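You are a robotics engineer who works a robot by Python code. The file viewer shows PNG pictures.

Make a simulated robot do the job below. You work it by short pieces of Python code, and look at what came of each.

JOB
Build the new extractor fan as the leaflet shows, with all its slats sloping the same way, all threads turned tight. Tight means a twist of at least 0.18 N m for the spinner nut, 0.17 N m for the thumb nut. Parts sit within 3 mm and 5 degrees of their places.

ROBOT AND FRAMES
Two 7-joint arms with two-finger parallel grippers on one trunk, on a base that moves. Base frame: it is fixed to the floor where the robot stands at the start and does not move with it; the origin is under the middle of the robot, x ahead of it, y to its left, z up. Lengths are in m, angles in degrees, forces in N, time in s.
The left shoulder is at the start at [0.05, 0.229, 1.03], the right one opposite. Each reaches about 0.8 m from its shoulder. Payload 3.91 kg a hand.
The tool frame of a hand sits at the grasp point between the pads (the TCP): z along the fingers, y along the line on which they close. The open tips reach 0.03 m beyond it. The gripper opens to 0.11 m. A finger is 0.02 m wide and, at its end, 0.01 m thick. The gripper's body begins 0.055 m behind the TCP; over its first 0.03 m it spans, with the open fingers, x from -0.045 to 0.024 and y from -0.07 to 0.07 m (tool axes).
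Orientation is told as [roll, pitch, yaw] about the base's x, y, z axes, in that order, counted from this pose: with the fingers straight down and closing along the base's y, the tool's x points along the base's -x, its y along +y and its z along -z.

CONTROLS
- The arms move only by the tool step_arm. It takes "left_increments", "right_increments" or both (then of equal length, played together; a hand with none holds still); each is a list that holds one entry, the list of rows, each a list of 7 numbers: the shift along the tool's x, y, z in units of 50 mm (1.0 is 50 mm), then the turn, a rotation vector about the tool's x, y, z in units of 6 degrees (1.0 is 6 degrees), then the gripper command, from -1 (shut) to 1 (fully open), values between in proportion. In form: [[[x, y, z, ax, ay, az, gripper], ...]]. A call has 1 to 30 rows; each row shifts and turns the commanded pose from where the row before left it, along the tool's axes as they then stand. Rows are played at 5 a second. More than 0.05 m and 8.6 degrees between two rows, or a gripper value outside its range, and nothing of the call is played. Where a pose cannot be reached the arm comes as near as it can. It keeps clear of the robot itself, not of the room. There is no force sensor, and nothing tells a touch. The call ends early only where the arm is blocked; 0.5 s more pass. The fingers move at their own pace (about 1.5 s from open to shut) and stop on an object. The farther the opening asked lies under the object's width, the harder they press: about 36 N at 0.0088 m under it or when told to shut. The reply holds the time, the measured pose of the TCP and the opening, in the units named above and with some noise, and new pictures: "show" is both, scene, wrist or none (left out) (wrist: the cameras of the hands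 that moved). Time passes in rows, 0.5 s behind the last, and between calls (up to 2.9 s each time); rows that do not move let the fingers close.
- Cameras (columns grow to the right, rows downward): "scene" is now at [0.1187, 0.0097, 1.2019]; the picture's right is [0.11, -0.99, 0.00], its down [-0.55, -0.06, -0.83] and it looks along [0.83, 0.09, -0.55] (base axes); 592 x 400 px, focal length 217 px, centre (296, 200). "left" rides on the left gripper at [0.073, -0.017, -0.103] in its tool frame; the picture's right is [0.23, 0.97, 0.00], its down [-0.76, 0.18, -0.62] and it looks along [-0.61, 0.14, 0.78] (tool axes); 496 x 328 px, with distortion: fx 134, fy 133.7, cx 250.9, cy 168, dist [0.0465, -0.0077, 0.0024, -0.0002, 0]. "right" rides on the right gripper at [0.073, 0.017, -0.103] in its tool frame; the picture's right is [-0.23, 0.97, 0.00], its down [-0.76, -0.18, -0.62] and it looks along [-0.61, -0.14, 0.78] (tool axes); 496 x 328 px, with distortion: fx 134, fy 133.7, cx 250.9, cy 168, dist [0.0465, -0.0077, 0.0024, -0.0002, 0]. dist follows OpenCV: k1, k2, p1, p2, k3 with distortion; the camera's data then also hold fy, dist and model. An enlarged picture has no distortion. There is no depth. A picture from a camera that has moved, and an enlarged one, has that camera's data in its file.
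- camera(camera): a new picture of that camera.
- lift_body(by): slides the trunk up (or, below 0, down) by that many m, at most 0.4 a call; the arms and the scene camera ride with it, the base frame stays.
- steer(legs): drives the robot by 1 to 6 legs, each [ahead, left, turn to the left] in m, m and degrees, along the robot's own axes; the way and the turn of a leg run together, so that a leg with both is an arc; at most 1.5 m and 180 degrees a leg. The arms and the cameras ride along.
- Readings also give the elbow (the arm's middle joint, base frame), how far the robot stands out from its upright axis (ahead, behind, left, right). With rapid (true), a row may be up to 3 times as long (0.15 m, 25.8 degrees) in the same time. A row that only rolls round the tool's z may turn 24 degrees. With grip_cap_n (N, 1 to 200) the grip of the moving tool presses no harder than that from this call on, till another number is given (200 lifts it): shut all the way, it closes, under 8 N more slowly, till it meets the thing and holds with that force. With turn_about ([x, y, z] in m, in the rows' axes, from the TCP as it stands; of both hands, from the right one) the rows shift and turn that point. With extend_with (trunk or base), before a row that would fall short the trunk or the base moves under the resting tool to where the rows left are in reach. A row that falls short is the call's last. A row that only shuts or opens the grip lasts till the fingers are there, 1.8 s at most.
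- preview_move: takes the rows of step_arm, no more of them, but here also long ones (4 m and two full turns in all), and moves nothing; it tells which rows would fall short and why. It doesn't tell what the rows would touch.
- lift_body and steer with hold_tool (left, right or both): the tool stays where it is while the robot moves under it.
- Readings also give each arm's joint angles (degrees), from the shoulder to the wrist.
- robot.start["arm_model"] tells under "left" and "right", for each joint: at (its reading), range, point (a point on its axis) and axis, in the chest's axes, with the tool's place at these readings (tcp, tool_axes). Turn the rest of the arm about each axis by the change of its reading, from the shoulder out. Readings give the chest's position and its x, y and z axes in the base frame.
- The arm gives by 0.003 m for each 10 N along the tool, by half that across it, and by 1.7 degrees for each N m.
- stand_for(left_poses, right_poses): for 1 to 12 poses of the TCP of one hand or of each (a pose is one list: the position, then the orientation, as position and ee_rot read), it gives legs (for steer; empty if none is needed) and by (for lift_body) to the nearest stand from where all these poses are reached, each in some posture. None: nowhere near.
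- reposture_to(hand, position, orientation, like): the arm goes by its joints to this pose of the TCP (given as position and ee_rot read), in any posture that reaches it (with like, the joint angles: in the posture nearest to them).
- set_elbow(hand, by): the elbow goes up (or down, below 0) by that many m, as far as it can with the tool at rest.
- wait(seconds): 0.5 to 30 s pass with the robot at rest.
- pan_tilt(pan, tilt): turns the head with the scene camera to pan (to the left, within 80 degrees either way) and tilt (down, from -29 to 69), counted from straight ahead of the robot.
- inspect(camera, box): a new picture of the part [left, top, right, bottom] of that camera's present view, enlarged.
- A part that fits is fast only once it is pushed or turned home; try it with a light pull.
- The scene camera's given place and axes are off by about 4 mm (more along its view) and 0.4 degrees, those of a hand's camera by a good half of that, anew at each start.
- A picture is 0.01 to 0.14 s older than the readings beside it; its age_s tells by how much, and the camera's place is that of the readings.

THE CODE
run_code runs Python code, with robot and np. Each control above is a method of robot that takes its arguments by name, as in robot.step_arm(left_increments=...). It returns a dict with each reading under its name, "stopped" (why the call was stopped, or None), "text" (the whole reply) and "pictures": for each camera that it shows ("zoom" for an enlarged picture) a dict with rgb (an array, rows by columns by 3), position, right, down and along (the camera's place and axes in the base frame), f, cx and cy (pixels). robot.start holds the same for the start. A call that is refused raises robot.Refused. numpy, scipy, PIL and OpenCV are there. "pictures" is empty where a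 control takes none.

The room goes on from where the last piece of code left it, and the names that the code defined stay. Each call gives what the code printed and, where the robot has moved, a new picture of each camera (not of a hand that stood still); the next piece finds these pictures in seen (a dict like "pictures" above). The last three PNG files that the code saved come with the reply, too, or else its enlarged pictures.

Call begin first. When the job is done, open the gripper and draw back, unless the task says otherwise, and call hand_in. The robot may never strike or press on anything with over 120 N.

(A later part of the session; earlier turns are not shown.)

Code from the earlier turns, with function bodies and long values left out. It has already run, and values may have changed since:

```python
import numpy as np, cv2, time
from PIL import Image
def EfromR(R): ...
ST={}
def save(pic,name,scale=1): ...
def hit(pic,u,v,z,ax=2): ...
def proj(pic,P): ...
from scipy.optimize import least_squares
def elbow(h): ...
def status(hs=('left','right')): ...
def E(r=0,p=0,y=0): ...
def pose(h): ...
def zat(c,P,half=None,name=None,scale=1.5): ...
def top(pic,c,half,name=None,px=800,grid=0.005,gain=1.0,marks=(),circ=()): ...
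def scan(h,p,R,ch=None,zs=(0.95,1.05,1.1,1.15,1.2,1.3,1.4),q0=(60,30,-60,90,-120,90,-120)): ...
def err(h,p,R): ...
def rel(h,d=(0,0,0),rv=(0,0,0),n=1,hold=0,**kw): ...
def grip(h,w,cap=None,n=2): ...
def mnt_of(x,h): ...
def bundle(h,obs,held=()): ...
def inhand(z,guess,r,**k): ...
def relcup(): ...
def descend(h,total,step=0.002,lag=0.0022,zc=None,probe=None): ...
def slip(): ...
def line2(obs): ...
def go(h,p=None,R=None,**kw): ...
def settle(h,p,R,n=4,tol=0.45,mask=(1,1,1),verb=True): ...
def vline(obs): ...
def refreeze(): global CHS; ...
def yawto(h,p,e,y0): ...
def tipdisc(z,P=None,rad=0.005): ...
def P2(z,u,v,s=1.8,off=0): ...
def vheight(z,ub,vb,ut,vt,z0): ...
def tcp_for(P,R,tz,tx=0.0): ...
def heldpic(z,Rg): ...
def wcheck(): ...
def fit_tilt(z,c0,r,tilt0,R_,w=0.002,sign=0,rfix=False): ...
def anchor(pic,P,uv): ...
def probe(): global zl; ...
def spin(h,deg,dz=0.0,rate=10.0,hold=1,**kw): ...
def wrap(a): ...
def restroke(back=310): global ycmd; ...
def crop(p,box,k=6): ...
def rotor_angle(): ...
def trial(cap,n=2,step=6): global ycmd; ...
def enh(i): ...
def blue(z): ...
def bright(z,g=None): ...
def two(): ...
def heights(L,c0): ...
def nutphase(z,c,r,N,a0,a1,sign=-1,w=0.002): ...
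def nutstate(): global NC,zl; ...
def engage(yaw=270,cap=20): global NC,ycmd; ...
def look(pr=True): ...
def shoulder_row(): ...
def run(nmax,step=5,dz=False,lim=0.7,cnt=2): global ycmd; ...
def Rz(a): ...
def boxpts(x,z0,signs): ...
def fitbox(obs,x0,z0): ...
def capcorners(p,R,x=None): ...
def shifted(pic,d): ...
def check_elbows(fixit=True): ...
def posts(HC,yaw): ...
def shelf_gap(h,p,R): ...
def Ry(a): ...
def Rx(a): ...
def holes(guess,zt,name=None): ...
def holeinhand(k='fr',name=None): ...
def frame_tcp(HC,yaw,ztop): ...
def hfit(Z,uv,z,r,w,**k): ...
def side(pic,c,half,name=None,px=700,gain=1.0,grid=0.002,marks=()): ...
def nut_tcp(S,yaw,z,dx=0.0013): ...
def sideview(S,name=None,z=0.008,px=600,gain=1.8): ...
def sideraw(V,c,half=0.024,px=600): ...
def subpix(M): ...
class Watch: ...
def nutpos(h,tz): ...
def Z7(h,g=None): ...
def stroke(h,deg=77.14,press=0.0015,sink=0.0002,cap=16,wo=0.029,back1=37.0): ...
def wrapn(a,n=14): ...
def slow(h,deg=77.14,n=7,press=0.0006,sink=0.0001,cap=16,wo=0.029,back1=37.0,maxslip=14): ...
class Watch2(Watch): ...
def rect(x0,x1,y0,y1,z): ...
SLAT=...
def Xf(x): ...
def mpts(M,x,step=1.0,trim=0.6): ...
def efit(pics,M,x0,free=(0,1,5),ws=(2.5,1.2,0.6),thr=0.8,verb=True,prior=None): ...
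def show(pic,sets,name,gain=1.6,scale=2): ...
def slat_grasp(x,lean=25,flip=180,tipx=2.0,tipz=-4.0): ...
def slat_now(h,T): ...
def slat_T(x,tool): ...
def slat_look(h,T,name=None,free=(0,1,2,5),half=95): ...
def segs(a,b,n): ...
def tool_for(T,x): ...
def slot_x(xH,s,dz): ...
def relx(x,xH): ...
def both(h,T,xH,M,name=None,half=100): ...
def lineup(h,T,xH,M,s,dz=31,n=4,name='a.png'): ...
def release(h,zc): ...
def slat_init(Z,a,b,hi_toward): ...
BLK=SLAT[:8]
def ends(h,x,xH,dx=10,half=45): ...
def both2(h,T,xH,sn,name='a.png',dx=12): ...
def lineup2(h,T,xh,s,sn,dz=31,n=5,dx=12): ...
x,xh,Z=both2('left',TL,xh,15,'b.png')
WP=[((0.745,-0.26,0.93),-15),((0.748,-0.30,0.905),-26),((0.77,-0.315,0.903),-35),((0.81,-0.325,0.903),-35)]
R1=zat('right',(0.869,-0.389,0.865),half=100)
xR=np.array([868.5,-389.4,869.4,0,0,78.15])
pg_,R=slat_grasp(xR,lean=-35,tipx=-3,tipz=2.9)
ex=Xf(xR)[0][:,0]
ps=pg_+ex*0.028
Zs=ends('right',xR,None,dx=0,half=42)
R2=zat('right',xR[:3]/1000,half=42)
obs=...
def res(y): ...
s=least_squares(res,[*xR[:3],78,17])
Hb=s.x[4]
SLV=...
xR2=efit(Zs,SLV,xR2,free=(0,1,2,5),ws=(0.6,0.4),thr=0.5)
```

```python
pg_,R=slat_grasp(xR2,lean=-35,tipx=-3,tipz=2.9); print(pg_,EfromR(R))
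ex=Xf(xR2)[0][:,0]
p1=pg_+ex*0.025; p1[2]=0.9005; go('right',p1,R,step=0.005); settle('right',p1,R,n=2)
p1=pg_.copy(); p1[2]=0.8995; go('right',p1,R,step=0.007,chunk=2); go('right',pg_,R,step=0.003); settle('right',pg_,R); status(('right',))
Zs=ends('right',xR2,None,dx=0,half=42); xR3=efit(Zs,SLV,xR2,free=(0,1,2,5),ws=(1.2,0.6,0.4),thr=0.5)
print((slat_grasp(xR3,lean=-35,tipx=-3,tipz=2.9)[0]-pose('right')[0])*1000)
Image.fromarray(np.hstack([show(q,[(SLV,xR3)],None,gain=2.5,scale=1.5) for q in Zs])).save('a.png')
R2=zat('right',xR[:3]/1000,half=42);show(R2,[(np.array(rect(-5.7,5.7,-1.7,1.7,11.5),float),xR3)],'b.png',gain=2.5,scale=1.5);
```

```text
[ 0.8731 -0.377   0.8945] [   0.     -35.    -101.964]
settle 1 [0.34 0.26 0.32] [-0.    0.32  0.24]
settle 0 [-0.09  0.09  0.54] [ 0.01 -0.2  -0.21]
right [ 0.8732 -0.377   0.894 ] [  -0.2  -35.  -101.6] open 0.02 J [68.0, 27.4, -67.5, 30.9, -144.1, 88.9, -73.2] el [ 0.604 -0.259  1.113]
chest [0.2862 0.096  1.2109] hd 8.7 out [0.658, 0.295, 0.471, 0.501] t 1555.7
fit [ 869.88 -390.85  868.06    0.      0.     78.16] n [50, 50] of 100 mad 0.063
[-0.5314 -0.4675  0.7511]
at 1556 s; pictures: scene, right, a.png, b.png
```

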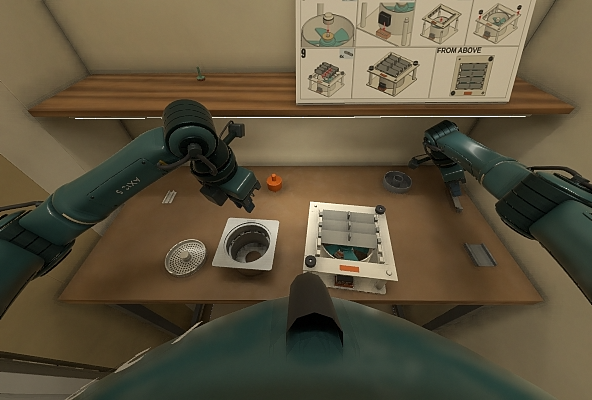

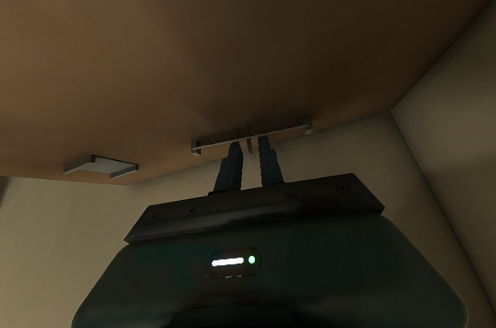

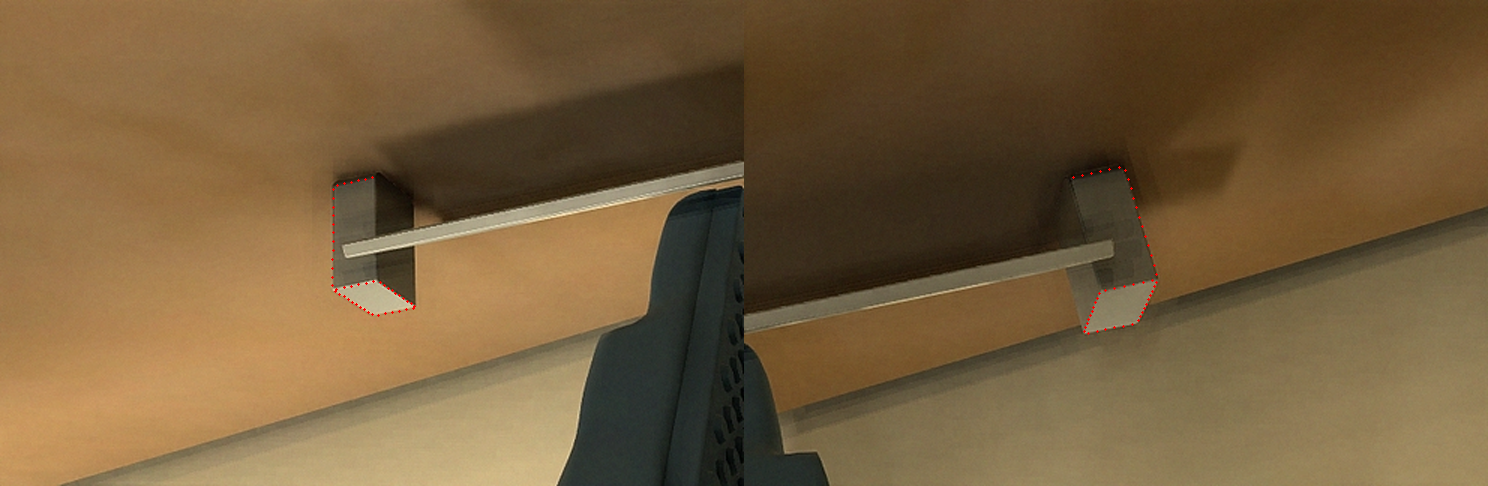

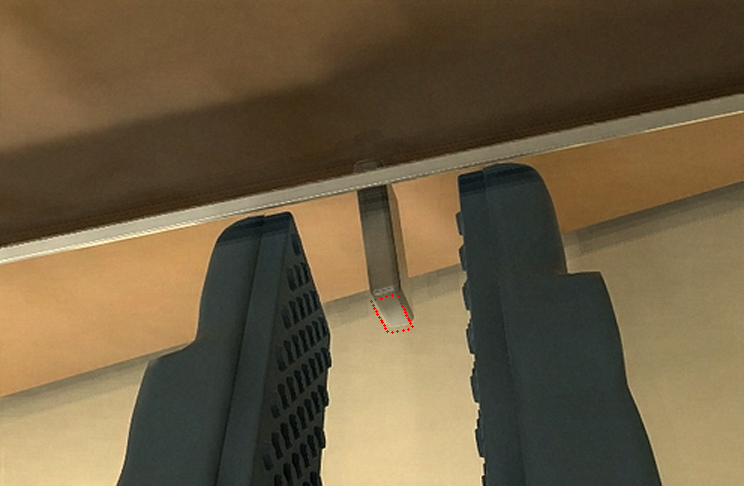

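```python
rel('right',[-0.0003,0,0.0005],hold=1)
grip('right',0,cap=25,n=5)
TR=slat_T(xR3,Zs[0]['tool'])
p,R=pose('right'); go('right',p+[0,0.003,0.007],R,step=0.004)
x0=slat_now('right',TR); Zs=ends('right',x0,None,dx=0,half=42); x=efit(Zs,SLV,x0,free=(0,1,2,5),ws=(2,1.2,0.6,0.4),thr=0.5); print((x-x0).round(2))
x4=efit(Zs,SLV,x,free=(0,1,2,3,4,5),ws=(0.6,0.4),thr=0.5)
Image.fromarray(np.hstack([show(q,[(SLV,x)],None,gain=2.5,scale=1.5) for q in Zs])).save('a.png')
TR=slat_T(x,Zs[0]['tool'])
WP=[((0.81,-0.325,0.903),-35,-101.5),((0.765,-0.30,0.906),-33,-101.5),((0.74,-0.26,0.935),-22,-101.5),((0.735,-0.21,0.985),-12,-101.5)]
for P,pt,yw in WP:
    go('right',P,E(0,pt,yw),step=0.02,chunk=2); print(pose('right')[0],elbow('right'),ST['stands out'])
z=zat('scene',slat_now('right',TR)[:3]/1000,half=49); save(z,'b.png',2)
```

```text
opening 0.003
fit [ 871.12 -386.37  874.97   -0.04   -0.     78.87] n [50, 50] of 100 mad 0.046
[ 0.05 -0.8  -1.04  0.    0.    0.68]
fit [ 871.15 -386.32  874.98   -0.02    0.55   78.83] n [50, 50] of 100 mad 0.038
[ 0.8119 -0.3289  0.901 ] [ 0.5457 -0.295   1.0492] [0.597, 0.295, 0.471, 0.464]
[ 0.762  -0.2991  0.9078] [ 0.5124 -0.3334  1.0498] [0.546, 0.295, 0.433, 0.503]
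[ 0.742  -0.2588  0.937 ] [ 0.5049 -0.3535  1.0719] [0.522, 0.295, 0.434, 0.524]
[ 0.7346 -0.2096  0.9845] [ 0.5199 -0.3587  1.1036] [0.513, 0.295, 0.433, 0.529]
at 1570 s; pictures: scene, right, a.png, b.png
```

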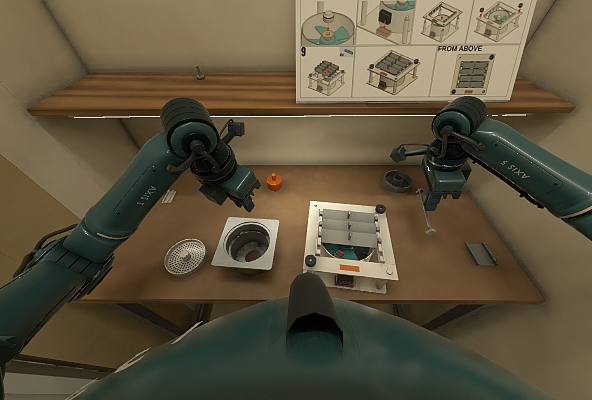

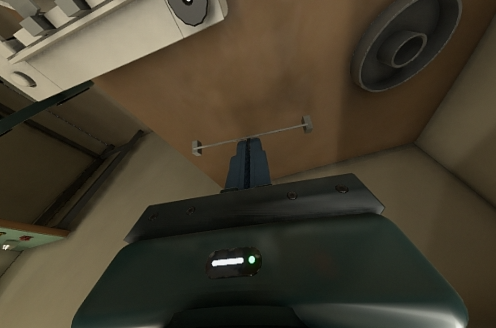

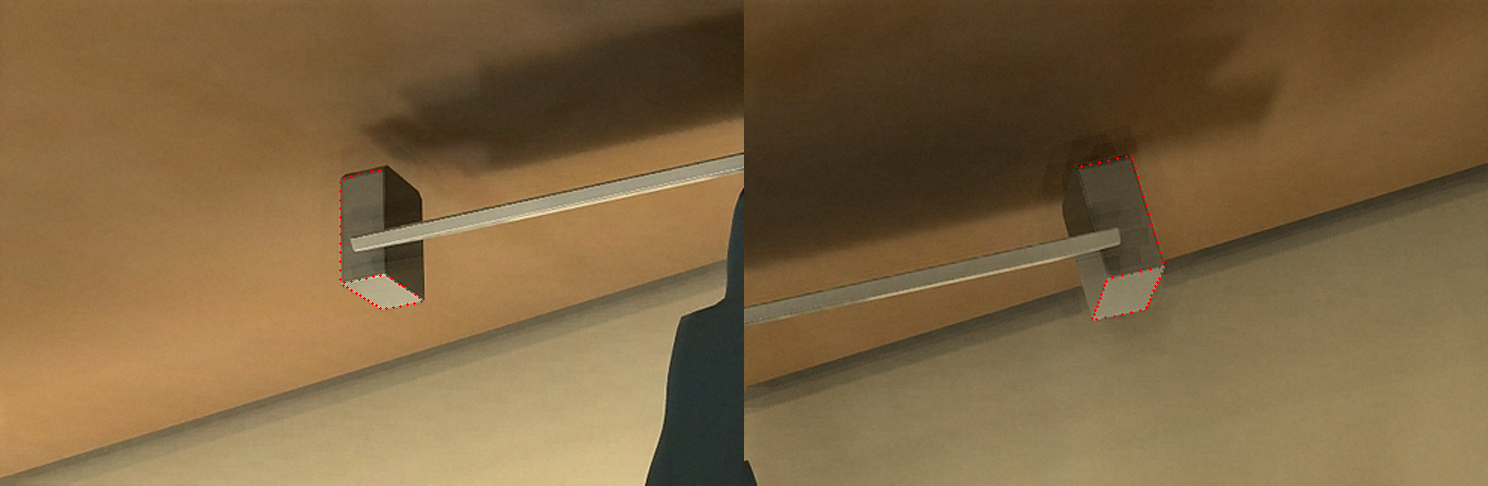

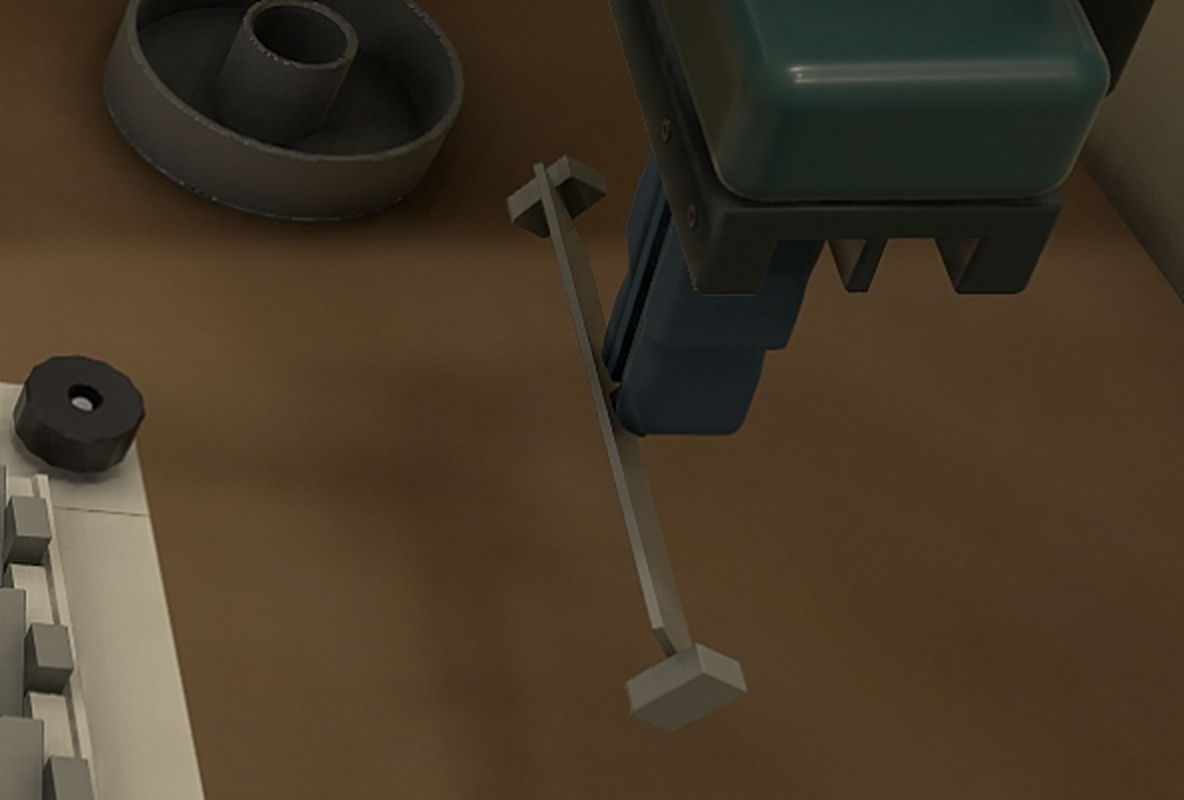

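```python
xHr=xh+[0,0,2.5,0,0,0]
p,R=tool_for(TR,slot_x(xHr,-45,55)); print(p,EfromR(R),shelf_gap('right',p,R))
scan('right',p,R,zs=(1.1,1.2),q0=(80,30,-80,80,-100,95,50))
go('right',(0.71,-0.15,1.005),E(0,-10,-112),step=0.02,chunk=2); print(pose('right')[0],elbow('right'))
go('right',(0.67,-0.07,1.015),E(0,-18,-160),step=0.02,ang=5,chunk=3); print(pose('right')[0],elbow('right'))
go('right',p,R,step=0.02,ang=4,chunk=3); status()
x0=slat_now('right',TR); Zs=ends('right',x0,None,dx=15,half=55)
x=efit(Zs,SLV,x0,free=(0,1,2,5),ws=(1.2,0.6,0.4),thr=0.5); print((x-x0).round(2))
Image.fromarray(np.hstack([show(q,[(SLV,x),(BLK,slot_x(xHr,-15,17.7)),(BLK,slot_x(xHr,15,17.7))],None,gain=1.2,scale=1.5) for q in Zs])).save('a.png')
z=zat('scene',(0.64,-0.012,0.95),half=62); save(z,'b.png',2)
```

```text
[ 0.6439 -0.0117  1.0099] [ -0.2425 -35.0502 172.1409] 0.014153440561268153
right [ 0.6439 -0.0117  1.0099] [ -0. -35. 172.]
    [ 65.  30. -65.  98. -74. 114.  80.] err 0.0 0.0 el [ 0.591 -0.273  1.1  ] wr [ 0.752 -0.027  1.165]
    [ 88.  34. -96.  98. -59.  94.  72.] err 0.0 0.0 el [ 0.605 -0.288  1.2  ] wr [ 0.752 -0.027  1.165]
[ 0.71   -0.1496  1.0029] [ 0.5397 -0.3463  1.1138]
[ 0.6701 -0.0694  1.016 ] [ 0.5843 -0.3137  1.1785]
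left [0.7025 0.2167 1.0206] [  0.1  14.9 149.8] open 0.0161 J [47.0, 27.7, -40.0, 121.1, -124.9, 115.8, 32.1] el [0.549 0.46  1.024]
right [ 0.6436 -0.0112  1.0082] [ -0.3 -34.9 172.1] open 0.003 J [82.4, 33.7, -87.6, 98.0, -62.9, 99.1, 74.7] el [ 0.602 -0.288  1.171]
chest [0.2862 0.096  1.2058] hd 8.7 out [0.522, 0.295, 0.432, 0.445] t 1580.8
fit [629.04  -8.91 981.27   0.01  -0.1   -7.3 ] n [50, 50] of 100 mad 0.076
[ 0.23 -0.07  0.02  0.    0.    0.19]
at 1581 s; pictures: scene, right, a.png, b.png
```

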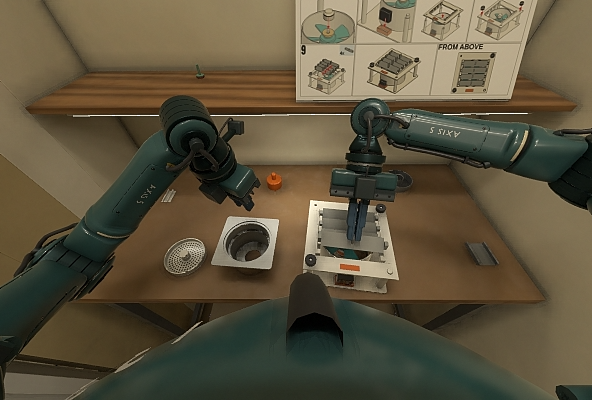

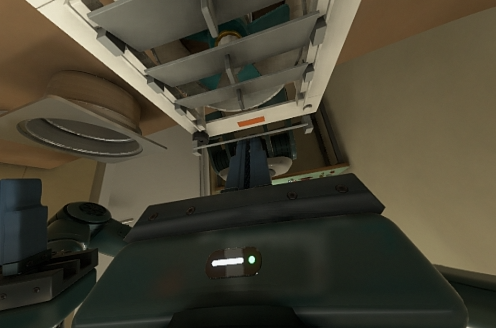

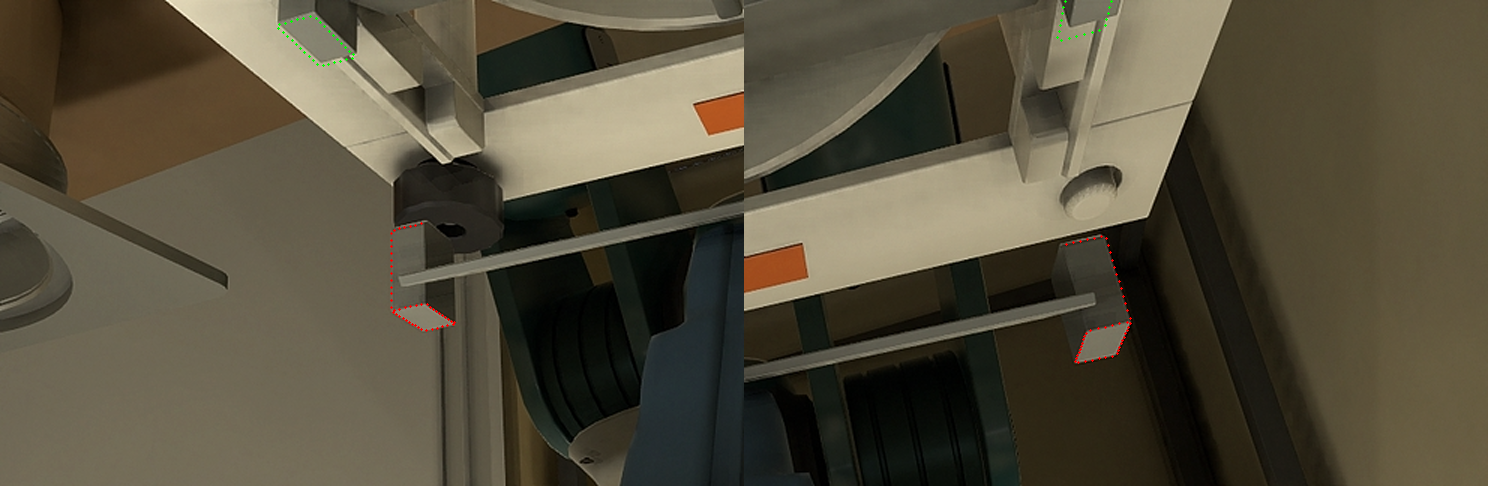

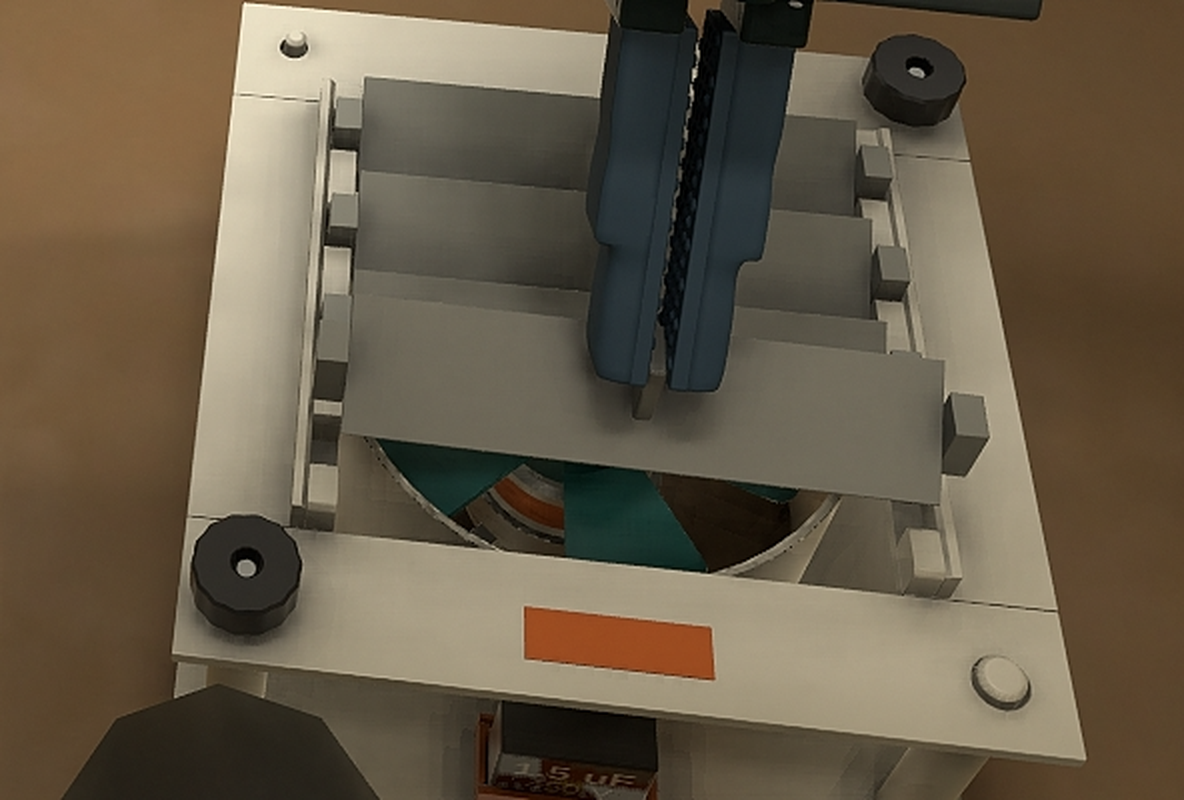

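```python
TR=slat_T(x,Zs[0]['tool'])
p,R=tool_for(TR,slot_x(xHr,-45,34)); go('right',p,R,step=0.008); rel('right',hold=1)
FRH=np.array(segs((-95,-90,0),(-95,60,0),4)+segs((-62,-56,0),(-62,56,0),2)+segs((-60,95,0),(92,95,0),4)+segs((-92,-95,0),(62,-95,0),4)+[((a*62,b*75,0),(a*62,b*93,0)) for a,b in((1,1),(1,-1),(-1,-1))],float)
Zh=zat('scene',(0.65,-0.015,0.94),half=58)
A=hit(Zh,*proj(Zh,(0.6,0,0.93))[0],0.93)
save(Zh,'b.png',2)
xhs=efit([Zh],FRH,xHr+[0,-8,0,0,0,0],free=(0,1,2,5),ws=(5,3,1.5,0.7))
x0=slat_now('right',TR); xs=efit([Zh],SLAT,x0+(xhs-xHr)*[1,1,1,0,0,0],free=(0,1,2,5),ws=(3,1.5,0.8,0.5)); print('head',relx(xs,xhs).round(2))
show(Zh,[(SLAT,xs),(FRH,xhs)],'b.png',gain=1.1)
Zs=ends('right',x0,None,dx=12,half=55)
x=efit(Zs,SLV,x0,free=(0,1,2,5),ws=(1.2,0.6,0.4),thr=0.5)
xn=efit(Zs,BLK,slot_x(xHr,-15,17.7),free=(0,1,2,5),ws=(2.5,1.2,0.6,0.4))
xh=xn.copy();xh[:3]=xn[:3]-Xf(xn)[0]@[-15,0,17.7]; print('hand',relx(x,xh).round(2))
Image.fromarray(np.hstack([show(q,[(SLV,x),(BLK,xn),(FRH,xh)],None,gain=1.2,scale=1.5) for q in Zs])).save('a.png')
```

```text
fit [670.18 -23.36 934.37   0.     0.    -7.06] n [200] of 204 mad 0.061
fit [620.04 -14.93 973.13  -0.01  -0.17  -7.79] n [136] of 140 mad 0.175
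head [-50.8    2.19  38.75  -0.01  -0.17  -0.72]
fit [628.12 -10.05 963.1   -0.01  -0.17  -7.32] n [50, 50] of 100 mad 0.08
fit [660.51 -14.51 946.     0.     0.    -6.93] n [32, 32] of 64 mad 0.026
hand [-47.7    0.52  34.8   -0.01  -0.17  -0.39]
at 1582 s; pictures: scene, right, b.png, a.png
```

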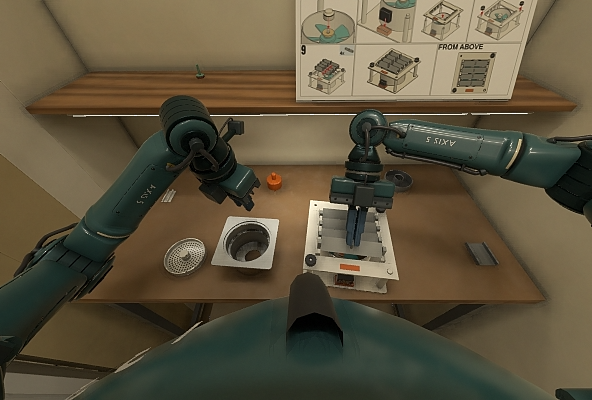

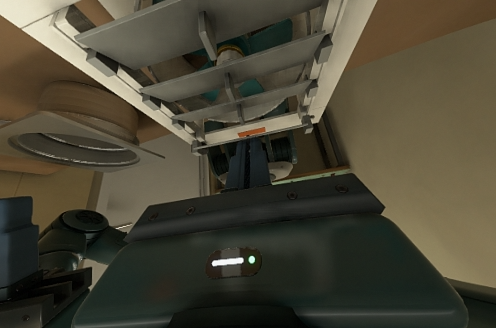

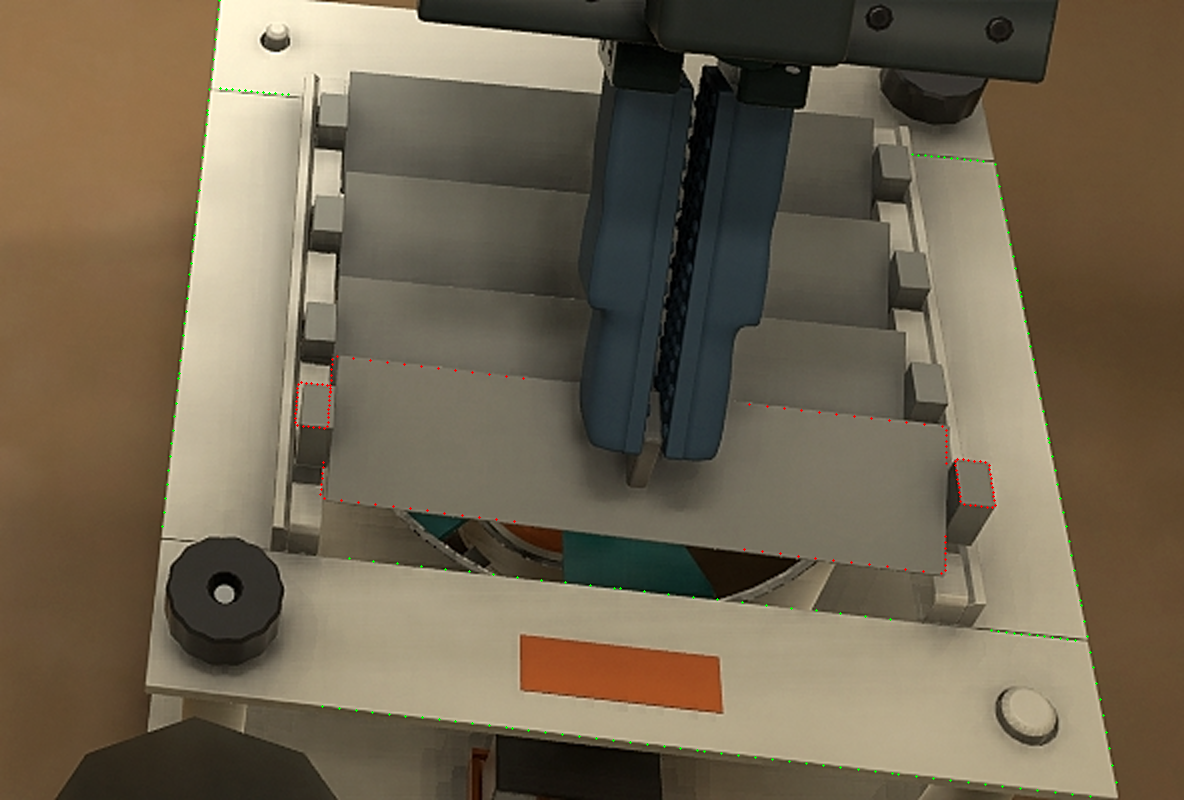

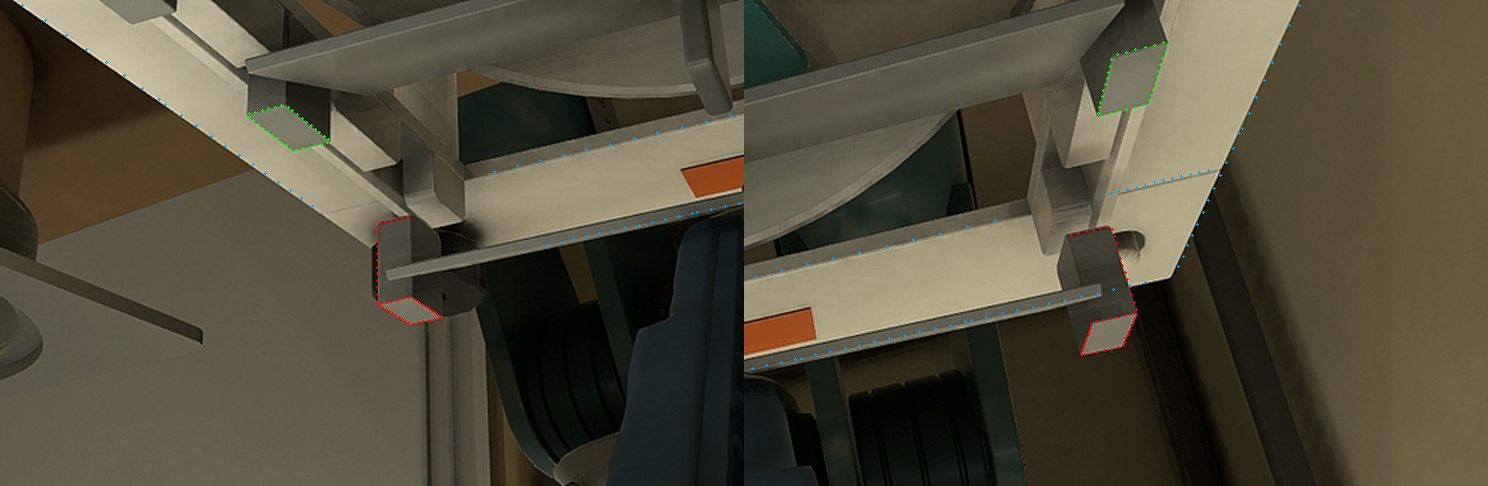

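```python
def both3():
    global TR,xh,xhs
    x0=slat_now('right',TR);Zs=ends('right',x0,None,dx=12,half=55)
    x=efit(Zs,SLV,x0,free=(0,1,2,5),ws=(1.0,0.6,0.4),thr=0.5,verb=False);TR=slat_T(x,Zs[0]['tool'])
    xn=efit(Zs,BLK,slot_x(xh,-15,17.7),free=(0,1,2,5),ws=(2.0,1.2,0.6,0.4),verb=False)
    xh=xn.copy();xh[:3]=xn[:3]-Xf(xn)[0]@[-15,0,17.7];r1=relx(x,xh)
    Zh=zat('scene',(0.65,-0.015,0.94),half=58);xhs=efit([Zh],FRH,xhs,free=(0,1,2,5),ws=(3,1.5,0.7),verb=False)
    g=np.r_[xhs[:3]+Xf(xhs)[0]@r1[:3],r1[3:5],xhs[5]+r1[5]]
    xs=efit([Zh],SLAT,g,free=(0,1,5),ws=(1.5,0.8,0.5),verb=False);r2=relx(xs,xhs)
    print('hand',r1.round(2),'head',r2.round(2))
    show(Zh,[(SLAT,xs),(FRH,xhs)],'b.png',gain=1.1)
    Image.fromarray(np.hstack([show(q,[(SLV,x),(BLK,xn)],None,gain=1.2,scale=1.5) for q in Zs])).save('a.png')
    return (r1+r2)/2
for i in range(6):
    r=both3()
    if abs(r[0]+45)<0.45 and abs(r[1])<0.5 and abs(r[5])<0.22 and abs(r[2]-31)<1.5 or i==5: break
    d=Xf(xh)[0]@(np.array([-45,0,31])-r[:3])/1000; k=0.85 if i==0 else 0.6
    rel('right',d*k,np.array([-r[3],0,-r[5]])*k,hold=2)
```

```text
hand [-47.68   0.52  34.81  -0.01  -0.17  -0.39] head [-48.34   0.79  34.81  -0.01  -0.17  -0.75]
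hand [-44.94  -0.06  30.64   0.01  -0.17  -0.37] head [-45.31   0.13  30.64   0.01  -0.17  -0.73]
hand [-44.83  -0.1   30.58   0.05  -0.2   -0.01] head [-45.28   0.1   30.58   0.05  -0.2   -0.19]
at 1584 s; pictures: scene, right, b.png, a.png
```

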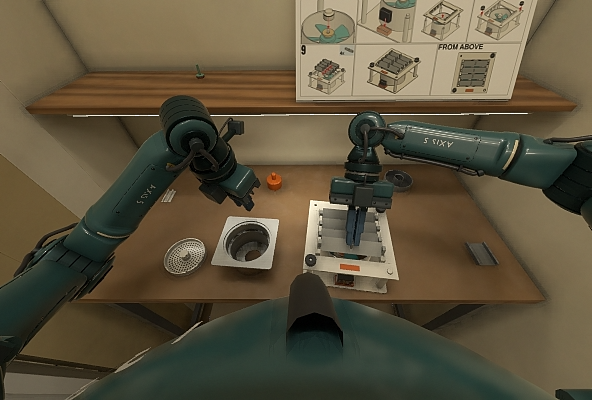

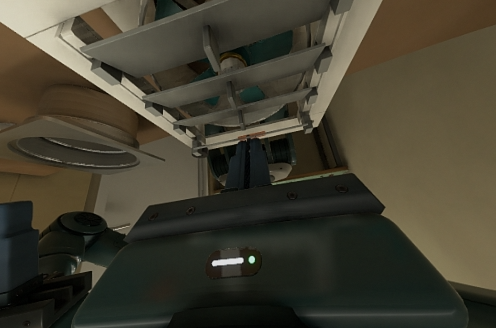

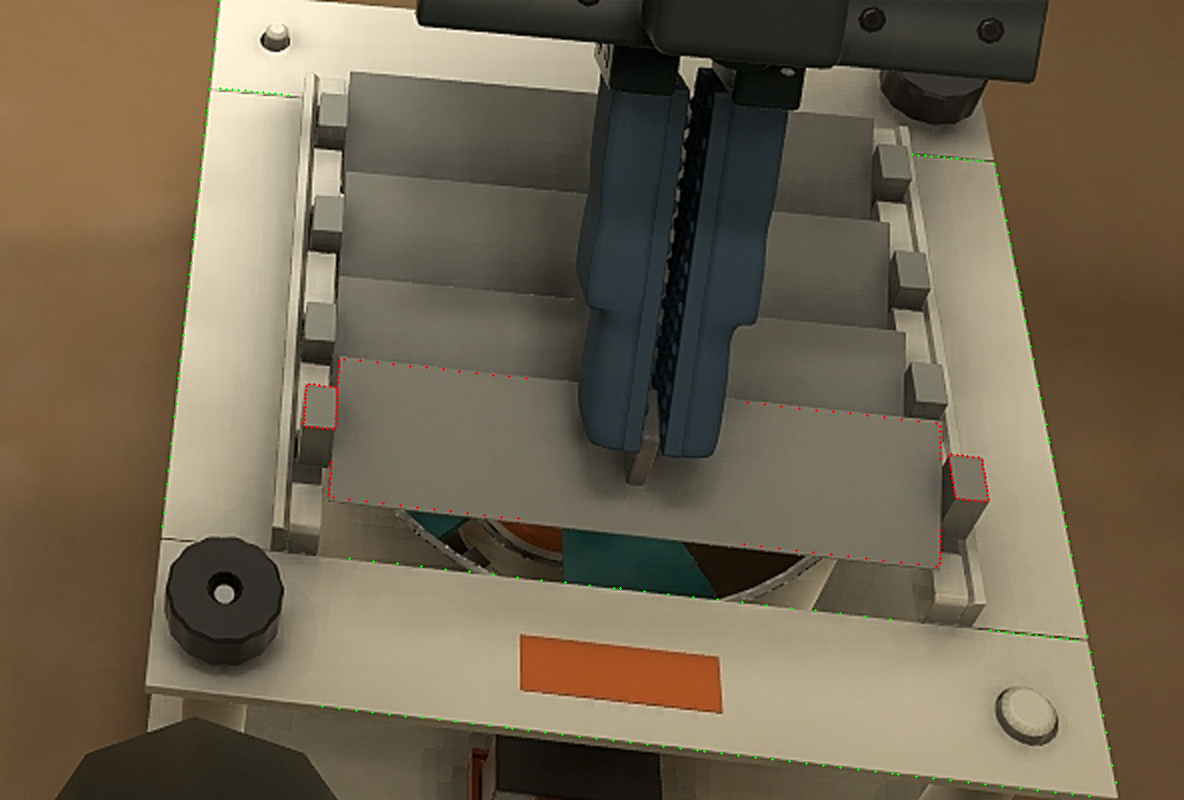

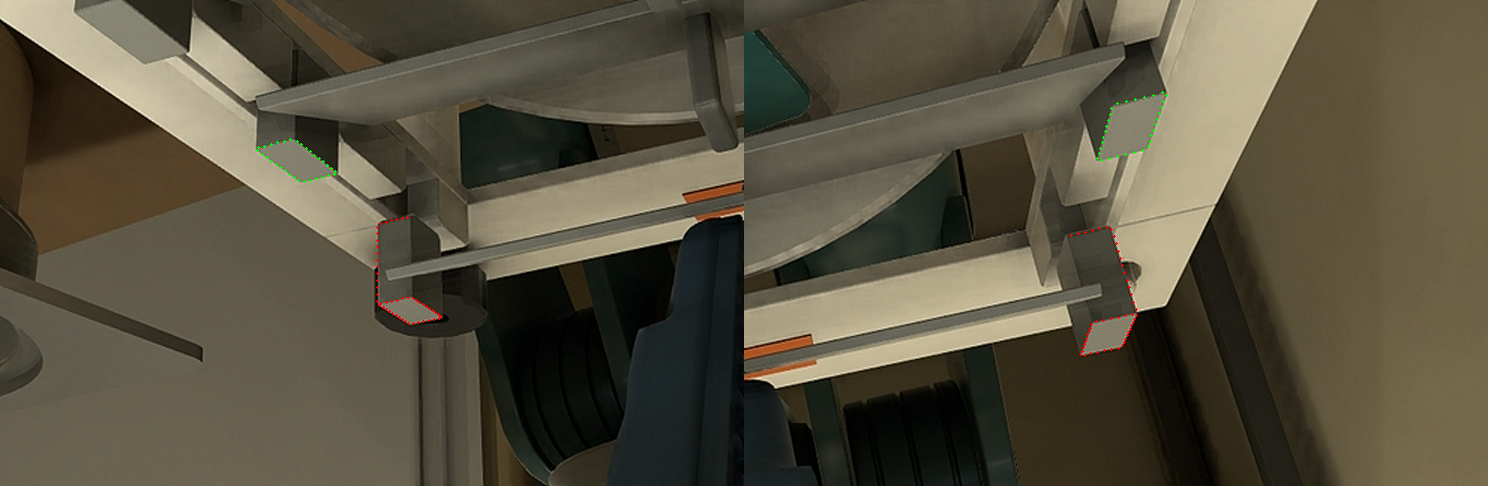

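```python
import inspect as _i
print(status())
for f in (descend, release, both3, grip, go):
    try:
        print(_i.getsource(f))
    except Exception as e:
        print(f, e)
both3()
```

```text
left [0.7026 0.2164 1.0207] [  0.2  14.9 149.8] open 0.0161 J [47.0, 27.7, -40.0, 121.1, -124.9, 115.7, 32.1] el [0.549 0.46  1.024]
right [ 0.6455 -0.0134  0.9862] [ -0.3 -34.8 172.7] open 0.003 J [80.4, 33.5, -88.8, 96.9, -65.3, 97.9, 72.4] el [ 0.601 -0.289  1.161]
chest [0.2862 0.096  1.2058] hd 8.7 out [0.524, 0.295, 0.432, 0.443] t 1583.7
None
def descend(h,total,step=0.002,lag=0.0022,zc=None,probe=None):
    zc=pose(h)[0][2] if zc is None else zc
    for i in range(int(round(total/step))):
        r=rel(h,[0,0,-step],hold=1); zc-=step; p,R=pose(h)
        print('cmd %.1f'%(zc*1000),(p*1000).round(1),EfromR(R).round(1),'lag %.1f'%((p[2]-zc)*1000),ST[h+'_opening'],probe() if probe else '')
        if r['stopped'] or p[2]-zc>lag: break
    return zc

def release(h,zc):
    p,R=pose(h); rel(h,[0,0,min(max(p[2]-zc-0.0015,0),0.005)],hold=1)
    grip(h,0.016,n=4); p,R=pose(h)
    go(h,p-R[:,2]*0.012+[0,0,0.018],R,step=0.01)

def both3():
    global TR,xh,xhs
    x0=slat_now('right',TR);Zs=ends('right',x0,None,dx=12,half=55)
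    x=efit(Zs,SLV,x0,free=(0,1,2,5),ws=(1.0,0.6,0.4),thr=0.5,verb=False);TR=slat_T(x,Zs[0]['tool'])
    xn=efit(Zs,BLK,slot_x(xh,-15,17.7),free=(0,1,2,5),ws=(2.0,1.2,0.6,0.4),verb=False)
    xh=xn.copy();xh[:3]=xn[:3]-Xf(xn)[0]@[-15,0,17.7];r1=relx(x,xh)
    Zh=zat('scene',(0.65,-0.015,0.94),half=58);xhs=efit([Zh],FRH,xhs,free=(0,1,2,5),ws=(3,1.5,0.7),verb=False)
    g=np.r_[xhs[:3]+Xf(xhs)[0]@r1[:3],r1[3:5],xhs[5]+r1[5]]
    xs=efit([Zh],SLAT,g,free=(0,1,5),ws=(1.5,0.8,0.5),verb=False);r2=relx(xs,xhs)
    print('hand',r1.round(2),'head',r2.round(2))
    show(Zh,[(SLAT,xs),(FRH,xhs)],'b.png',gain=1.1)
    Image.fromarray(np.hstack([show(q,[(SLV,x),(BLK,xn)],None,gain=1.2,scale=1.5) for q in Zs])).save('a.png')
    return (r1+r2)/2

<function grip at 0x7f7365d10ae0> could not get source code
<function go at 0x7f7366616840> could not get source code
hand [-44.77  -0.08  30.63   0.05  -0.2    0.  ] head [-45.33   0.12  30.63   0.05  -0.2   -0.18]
at 1584 s; pictures: b.png, a.png
```

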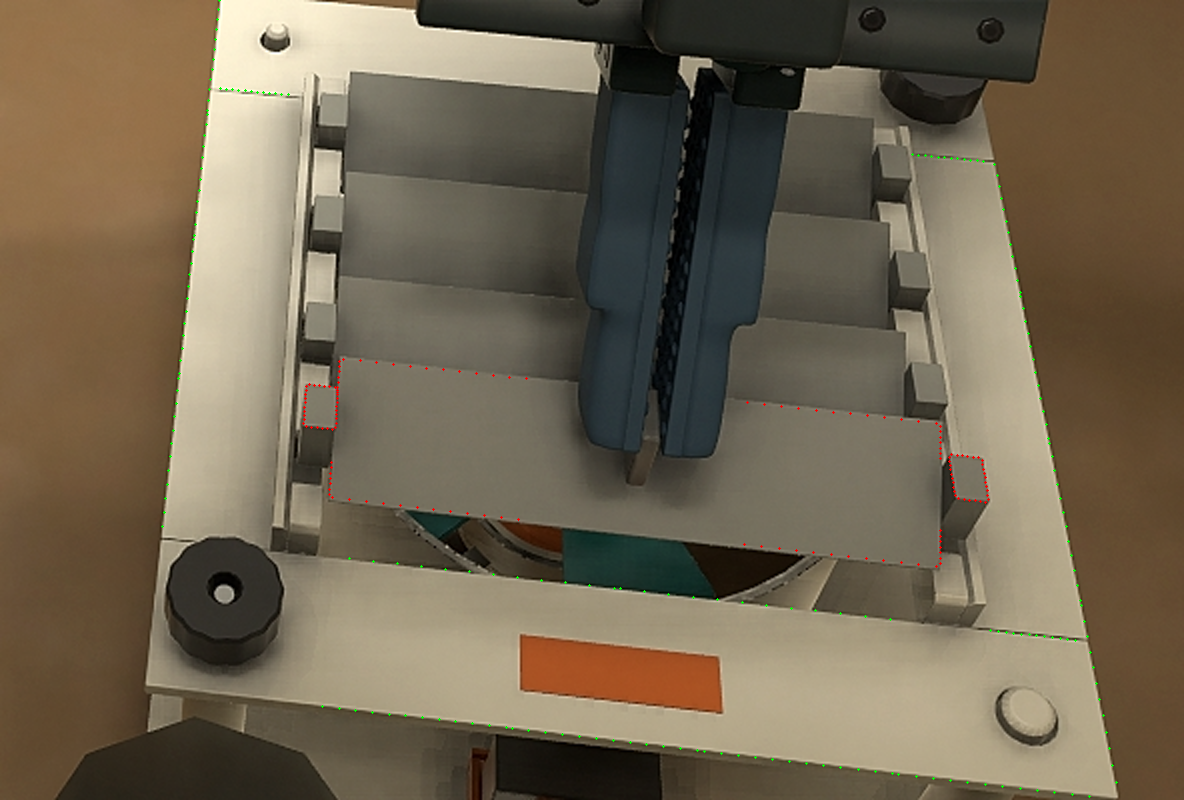

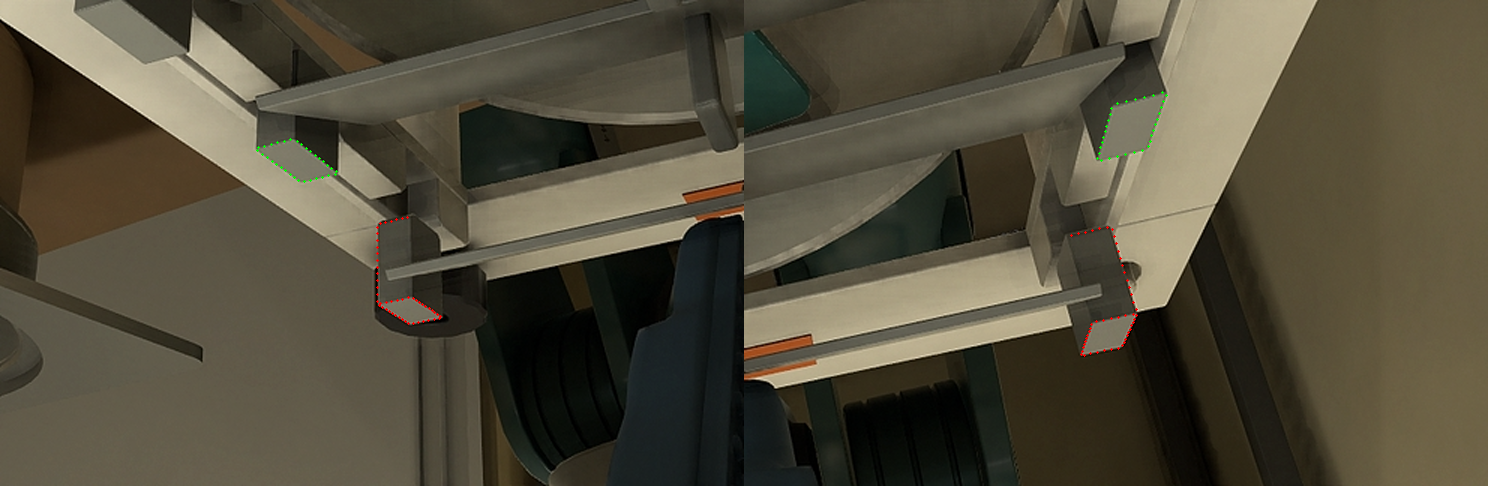

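```python
zc=descend('right',0.0195,step=0.0015,lag=0.0033)
both3()
```

```text
cmd 984.7 [645.4 -14.4 985. ] [ -0.2 -34.9 172.6] lag 0.3 0.003 
cmd 983.2 [646.5 -13.2 984. ] [ -0.2 -34.9 172.6] lag 0.9 0.003 
cmd 981.7 [646.2 -13.3 982.8] [ -0.2 -34.9 172.6] lag 1.1 0.003 
cmd 980.2 [646.6 -13.6 981.3] [ -0.1 -34.8 172.6] lag 1.1 0.003 
cmd 978.7 [647.4 -13.9 980.7] [ -0.3 -35.  172.6] lag 2.0 0.003 
cmd 977.2 [646.2 -13.6 978.2] [ -0.5 -35.1 173. ] lag 1.0 0.0033 
cmd 975.7 [645.9 -13.9 977.5] [ -0.5 -35.1 172.9] lag 1.8 0.0033 
cmd 974.2 [646.7 -13.9 974.4] [ -0.2 -35.  172.7] lag 0.2 0.0033 
cmd 972.7 [647.3 -14.2 973.1] [ -0.2 -35.  172.6] lag 0.4 0.0033 
cmd 971.2 [647.3 -14.2 973.1] [ -0.2 -35.  172.6] lag 1.9 0.0033 
cmd 969.7 [647.2 -14.4 972.4] [ -0.2 -35.  172.7] lag 2.8 0.0033 
cmd 968.2 [648.  -14.3 973.3] [ -0.3 -35.1 172.7] lag 5.1 0.0033 
hand [-45.11   0.09  17.72   0.03   0.07   0.1 ] head [-45.4    0.38  17.72   0.03   0.07   0.19]
at 1590 s; pictures: scene, right, b.png, a.png
```

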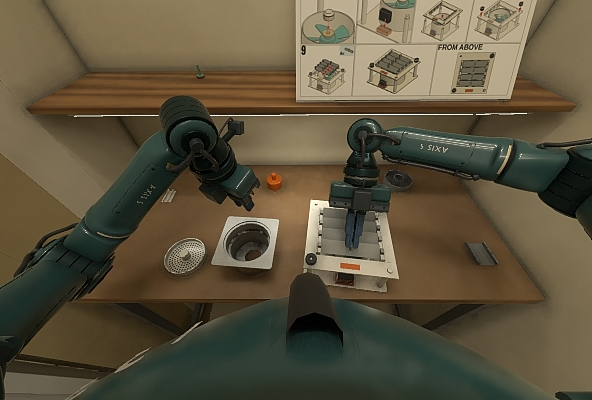

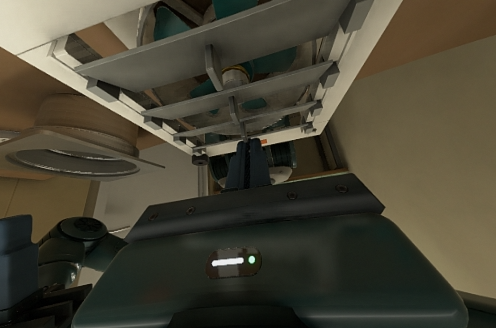

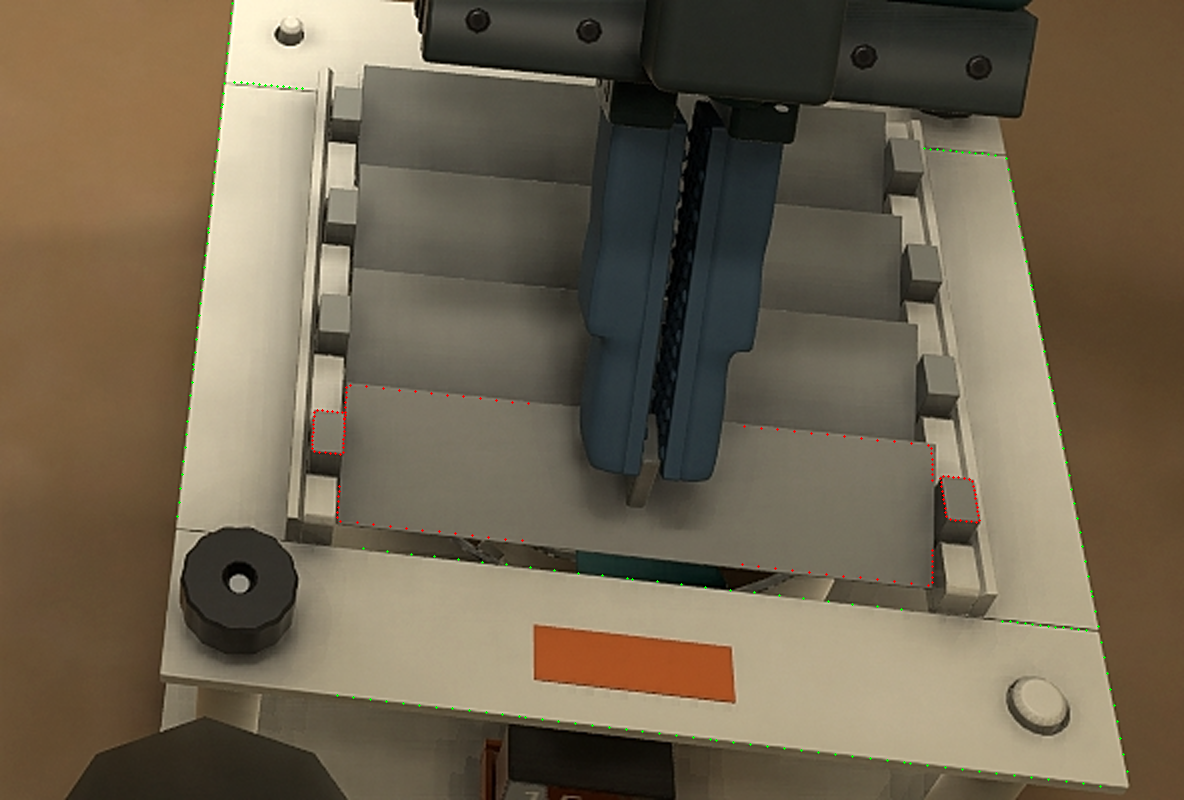

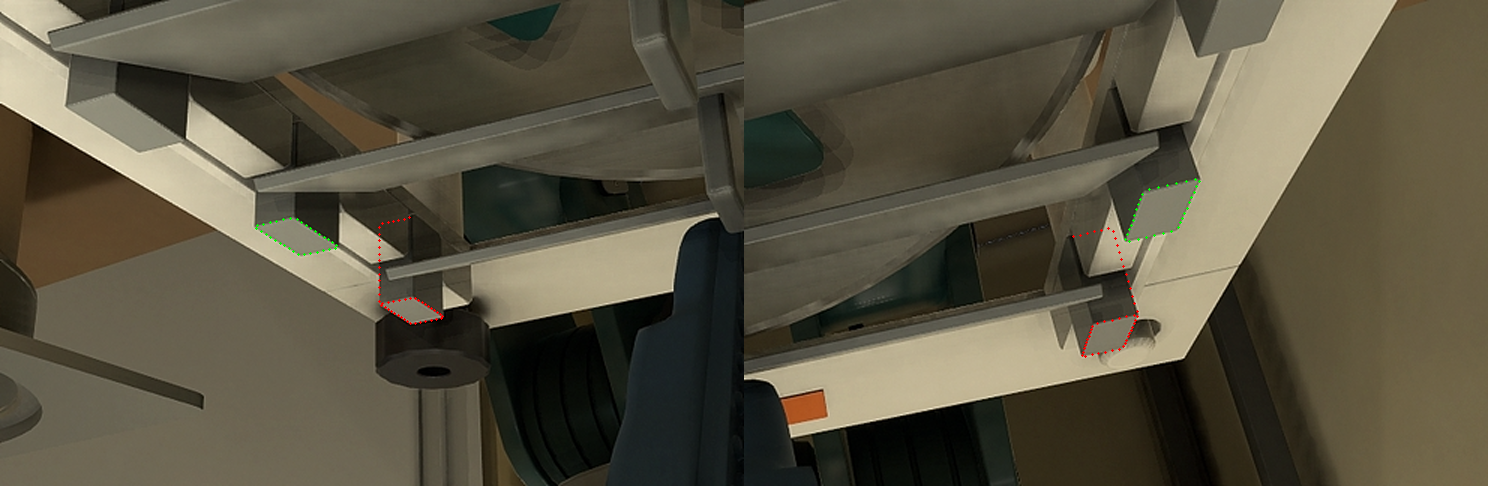

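```python
p,R=pose('right'); rel('right',[0,0,min(max(p[2]-zc-0.0015,0),0.005)],hold=1)
grip('right',0.016,n=4); p,R=pose('right')
print(p, ST['right_opening'])
for q in (p+[0,0,0.018], p+[-0.003,0,0.035]):
    print(shelf_gap('right',q,R))
go('right',p+[0,0,0.018],R,step=0.008)
go('right',p+[-0.003,0,0.035],R,step=0.008)
status()
Zh=zat('scene',(0.66,-0.015,0.94),half=62); save(Zh,'a.png',1.5)
```

```text
opening 0.016
[ 0.6469 -0.0141  0.9718] 0.016
0.010979209355250034
0.013979209355250037
left [0.7021 0.2167 1.0208] [  0.2  14.8 149.7] open 0.0161 J [46.5, 27.9, -40.2, 121.1, -125.2, 115.3, 31.9] el [0.549 0.458 1.027]
right [ 0.6447 -0.0147  1.0076] [ -0.3 -35.1 172.7] open 0.016 J [82.3, 33.9, -88.3, 97.6, -63.2, 99.1, 73.3] el [ 0.6   -0.29   1.173]
chest [0.2862 0.096  1.2098] hd 8.7 out [0.524, 0.295, 0.433, 0.446] t 1593.7
at 1594 s; pictures: scene, right, a.png
```

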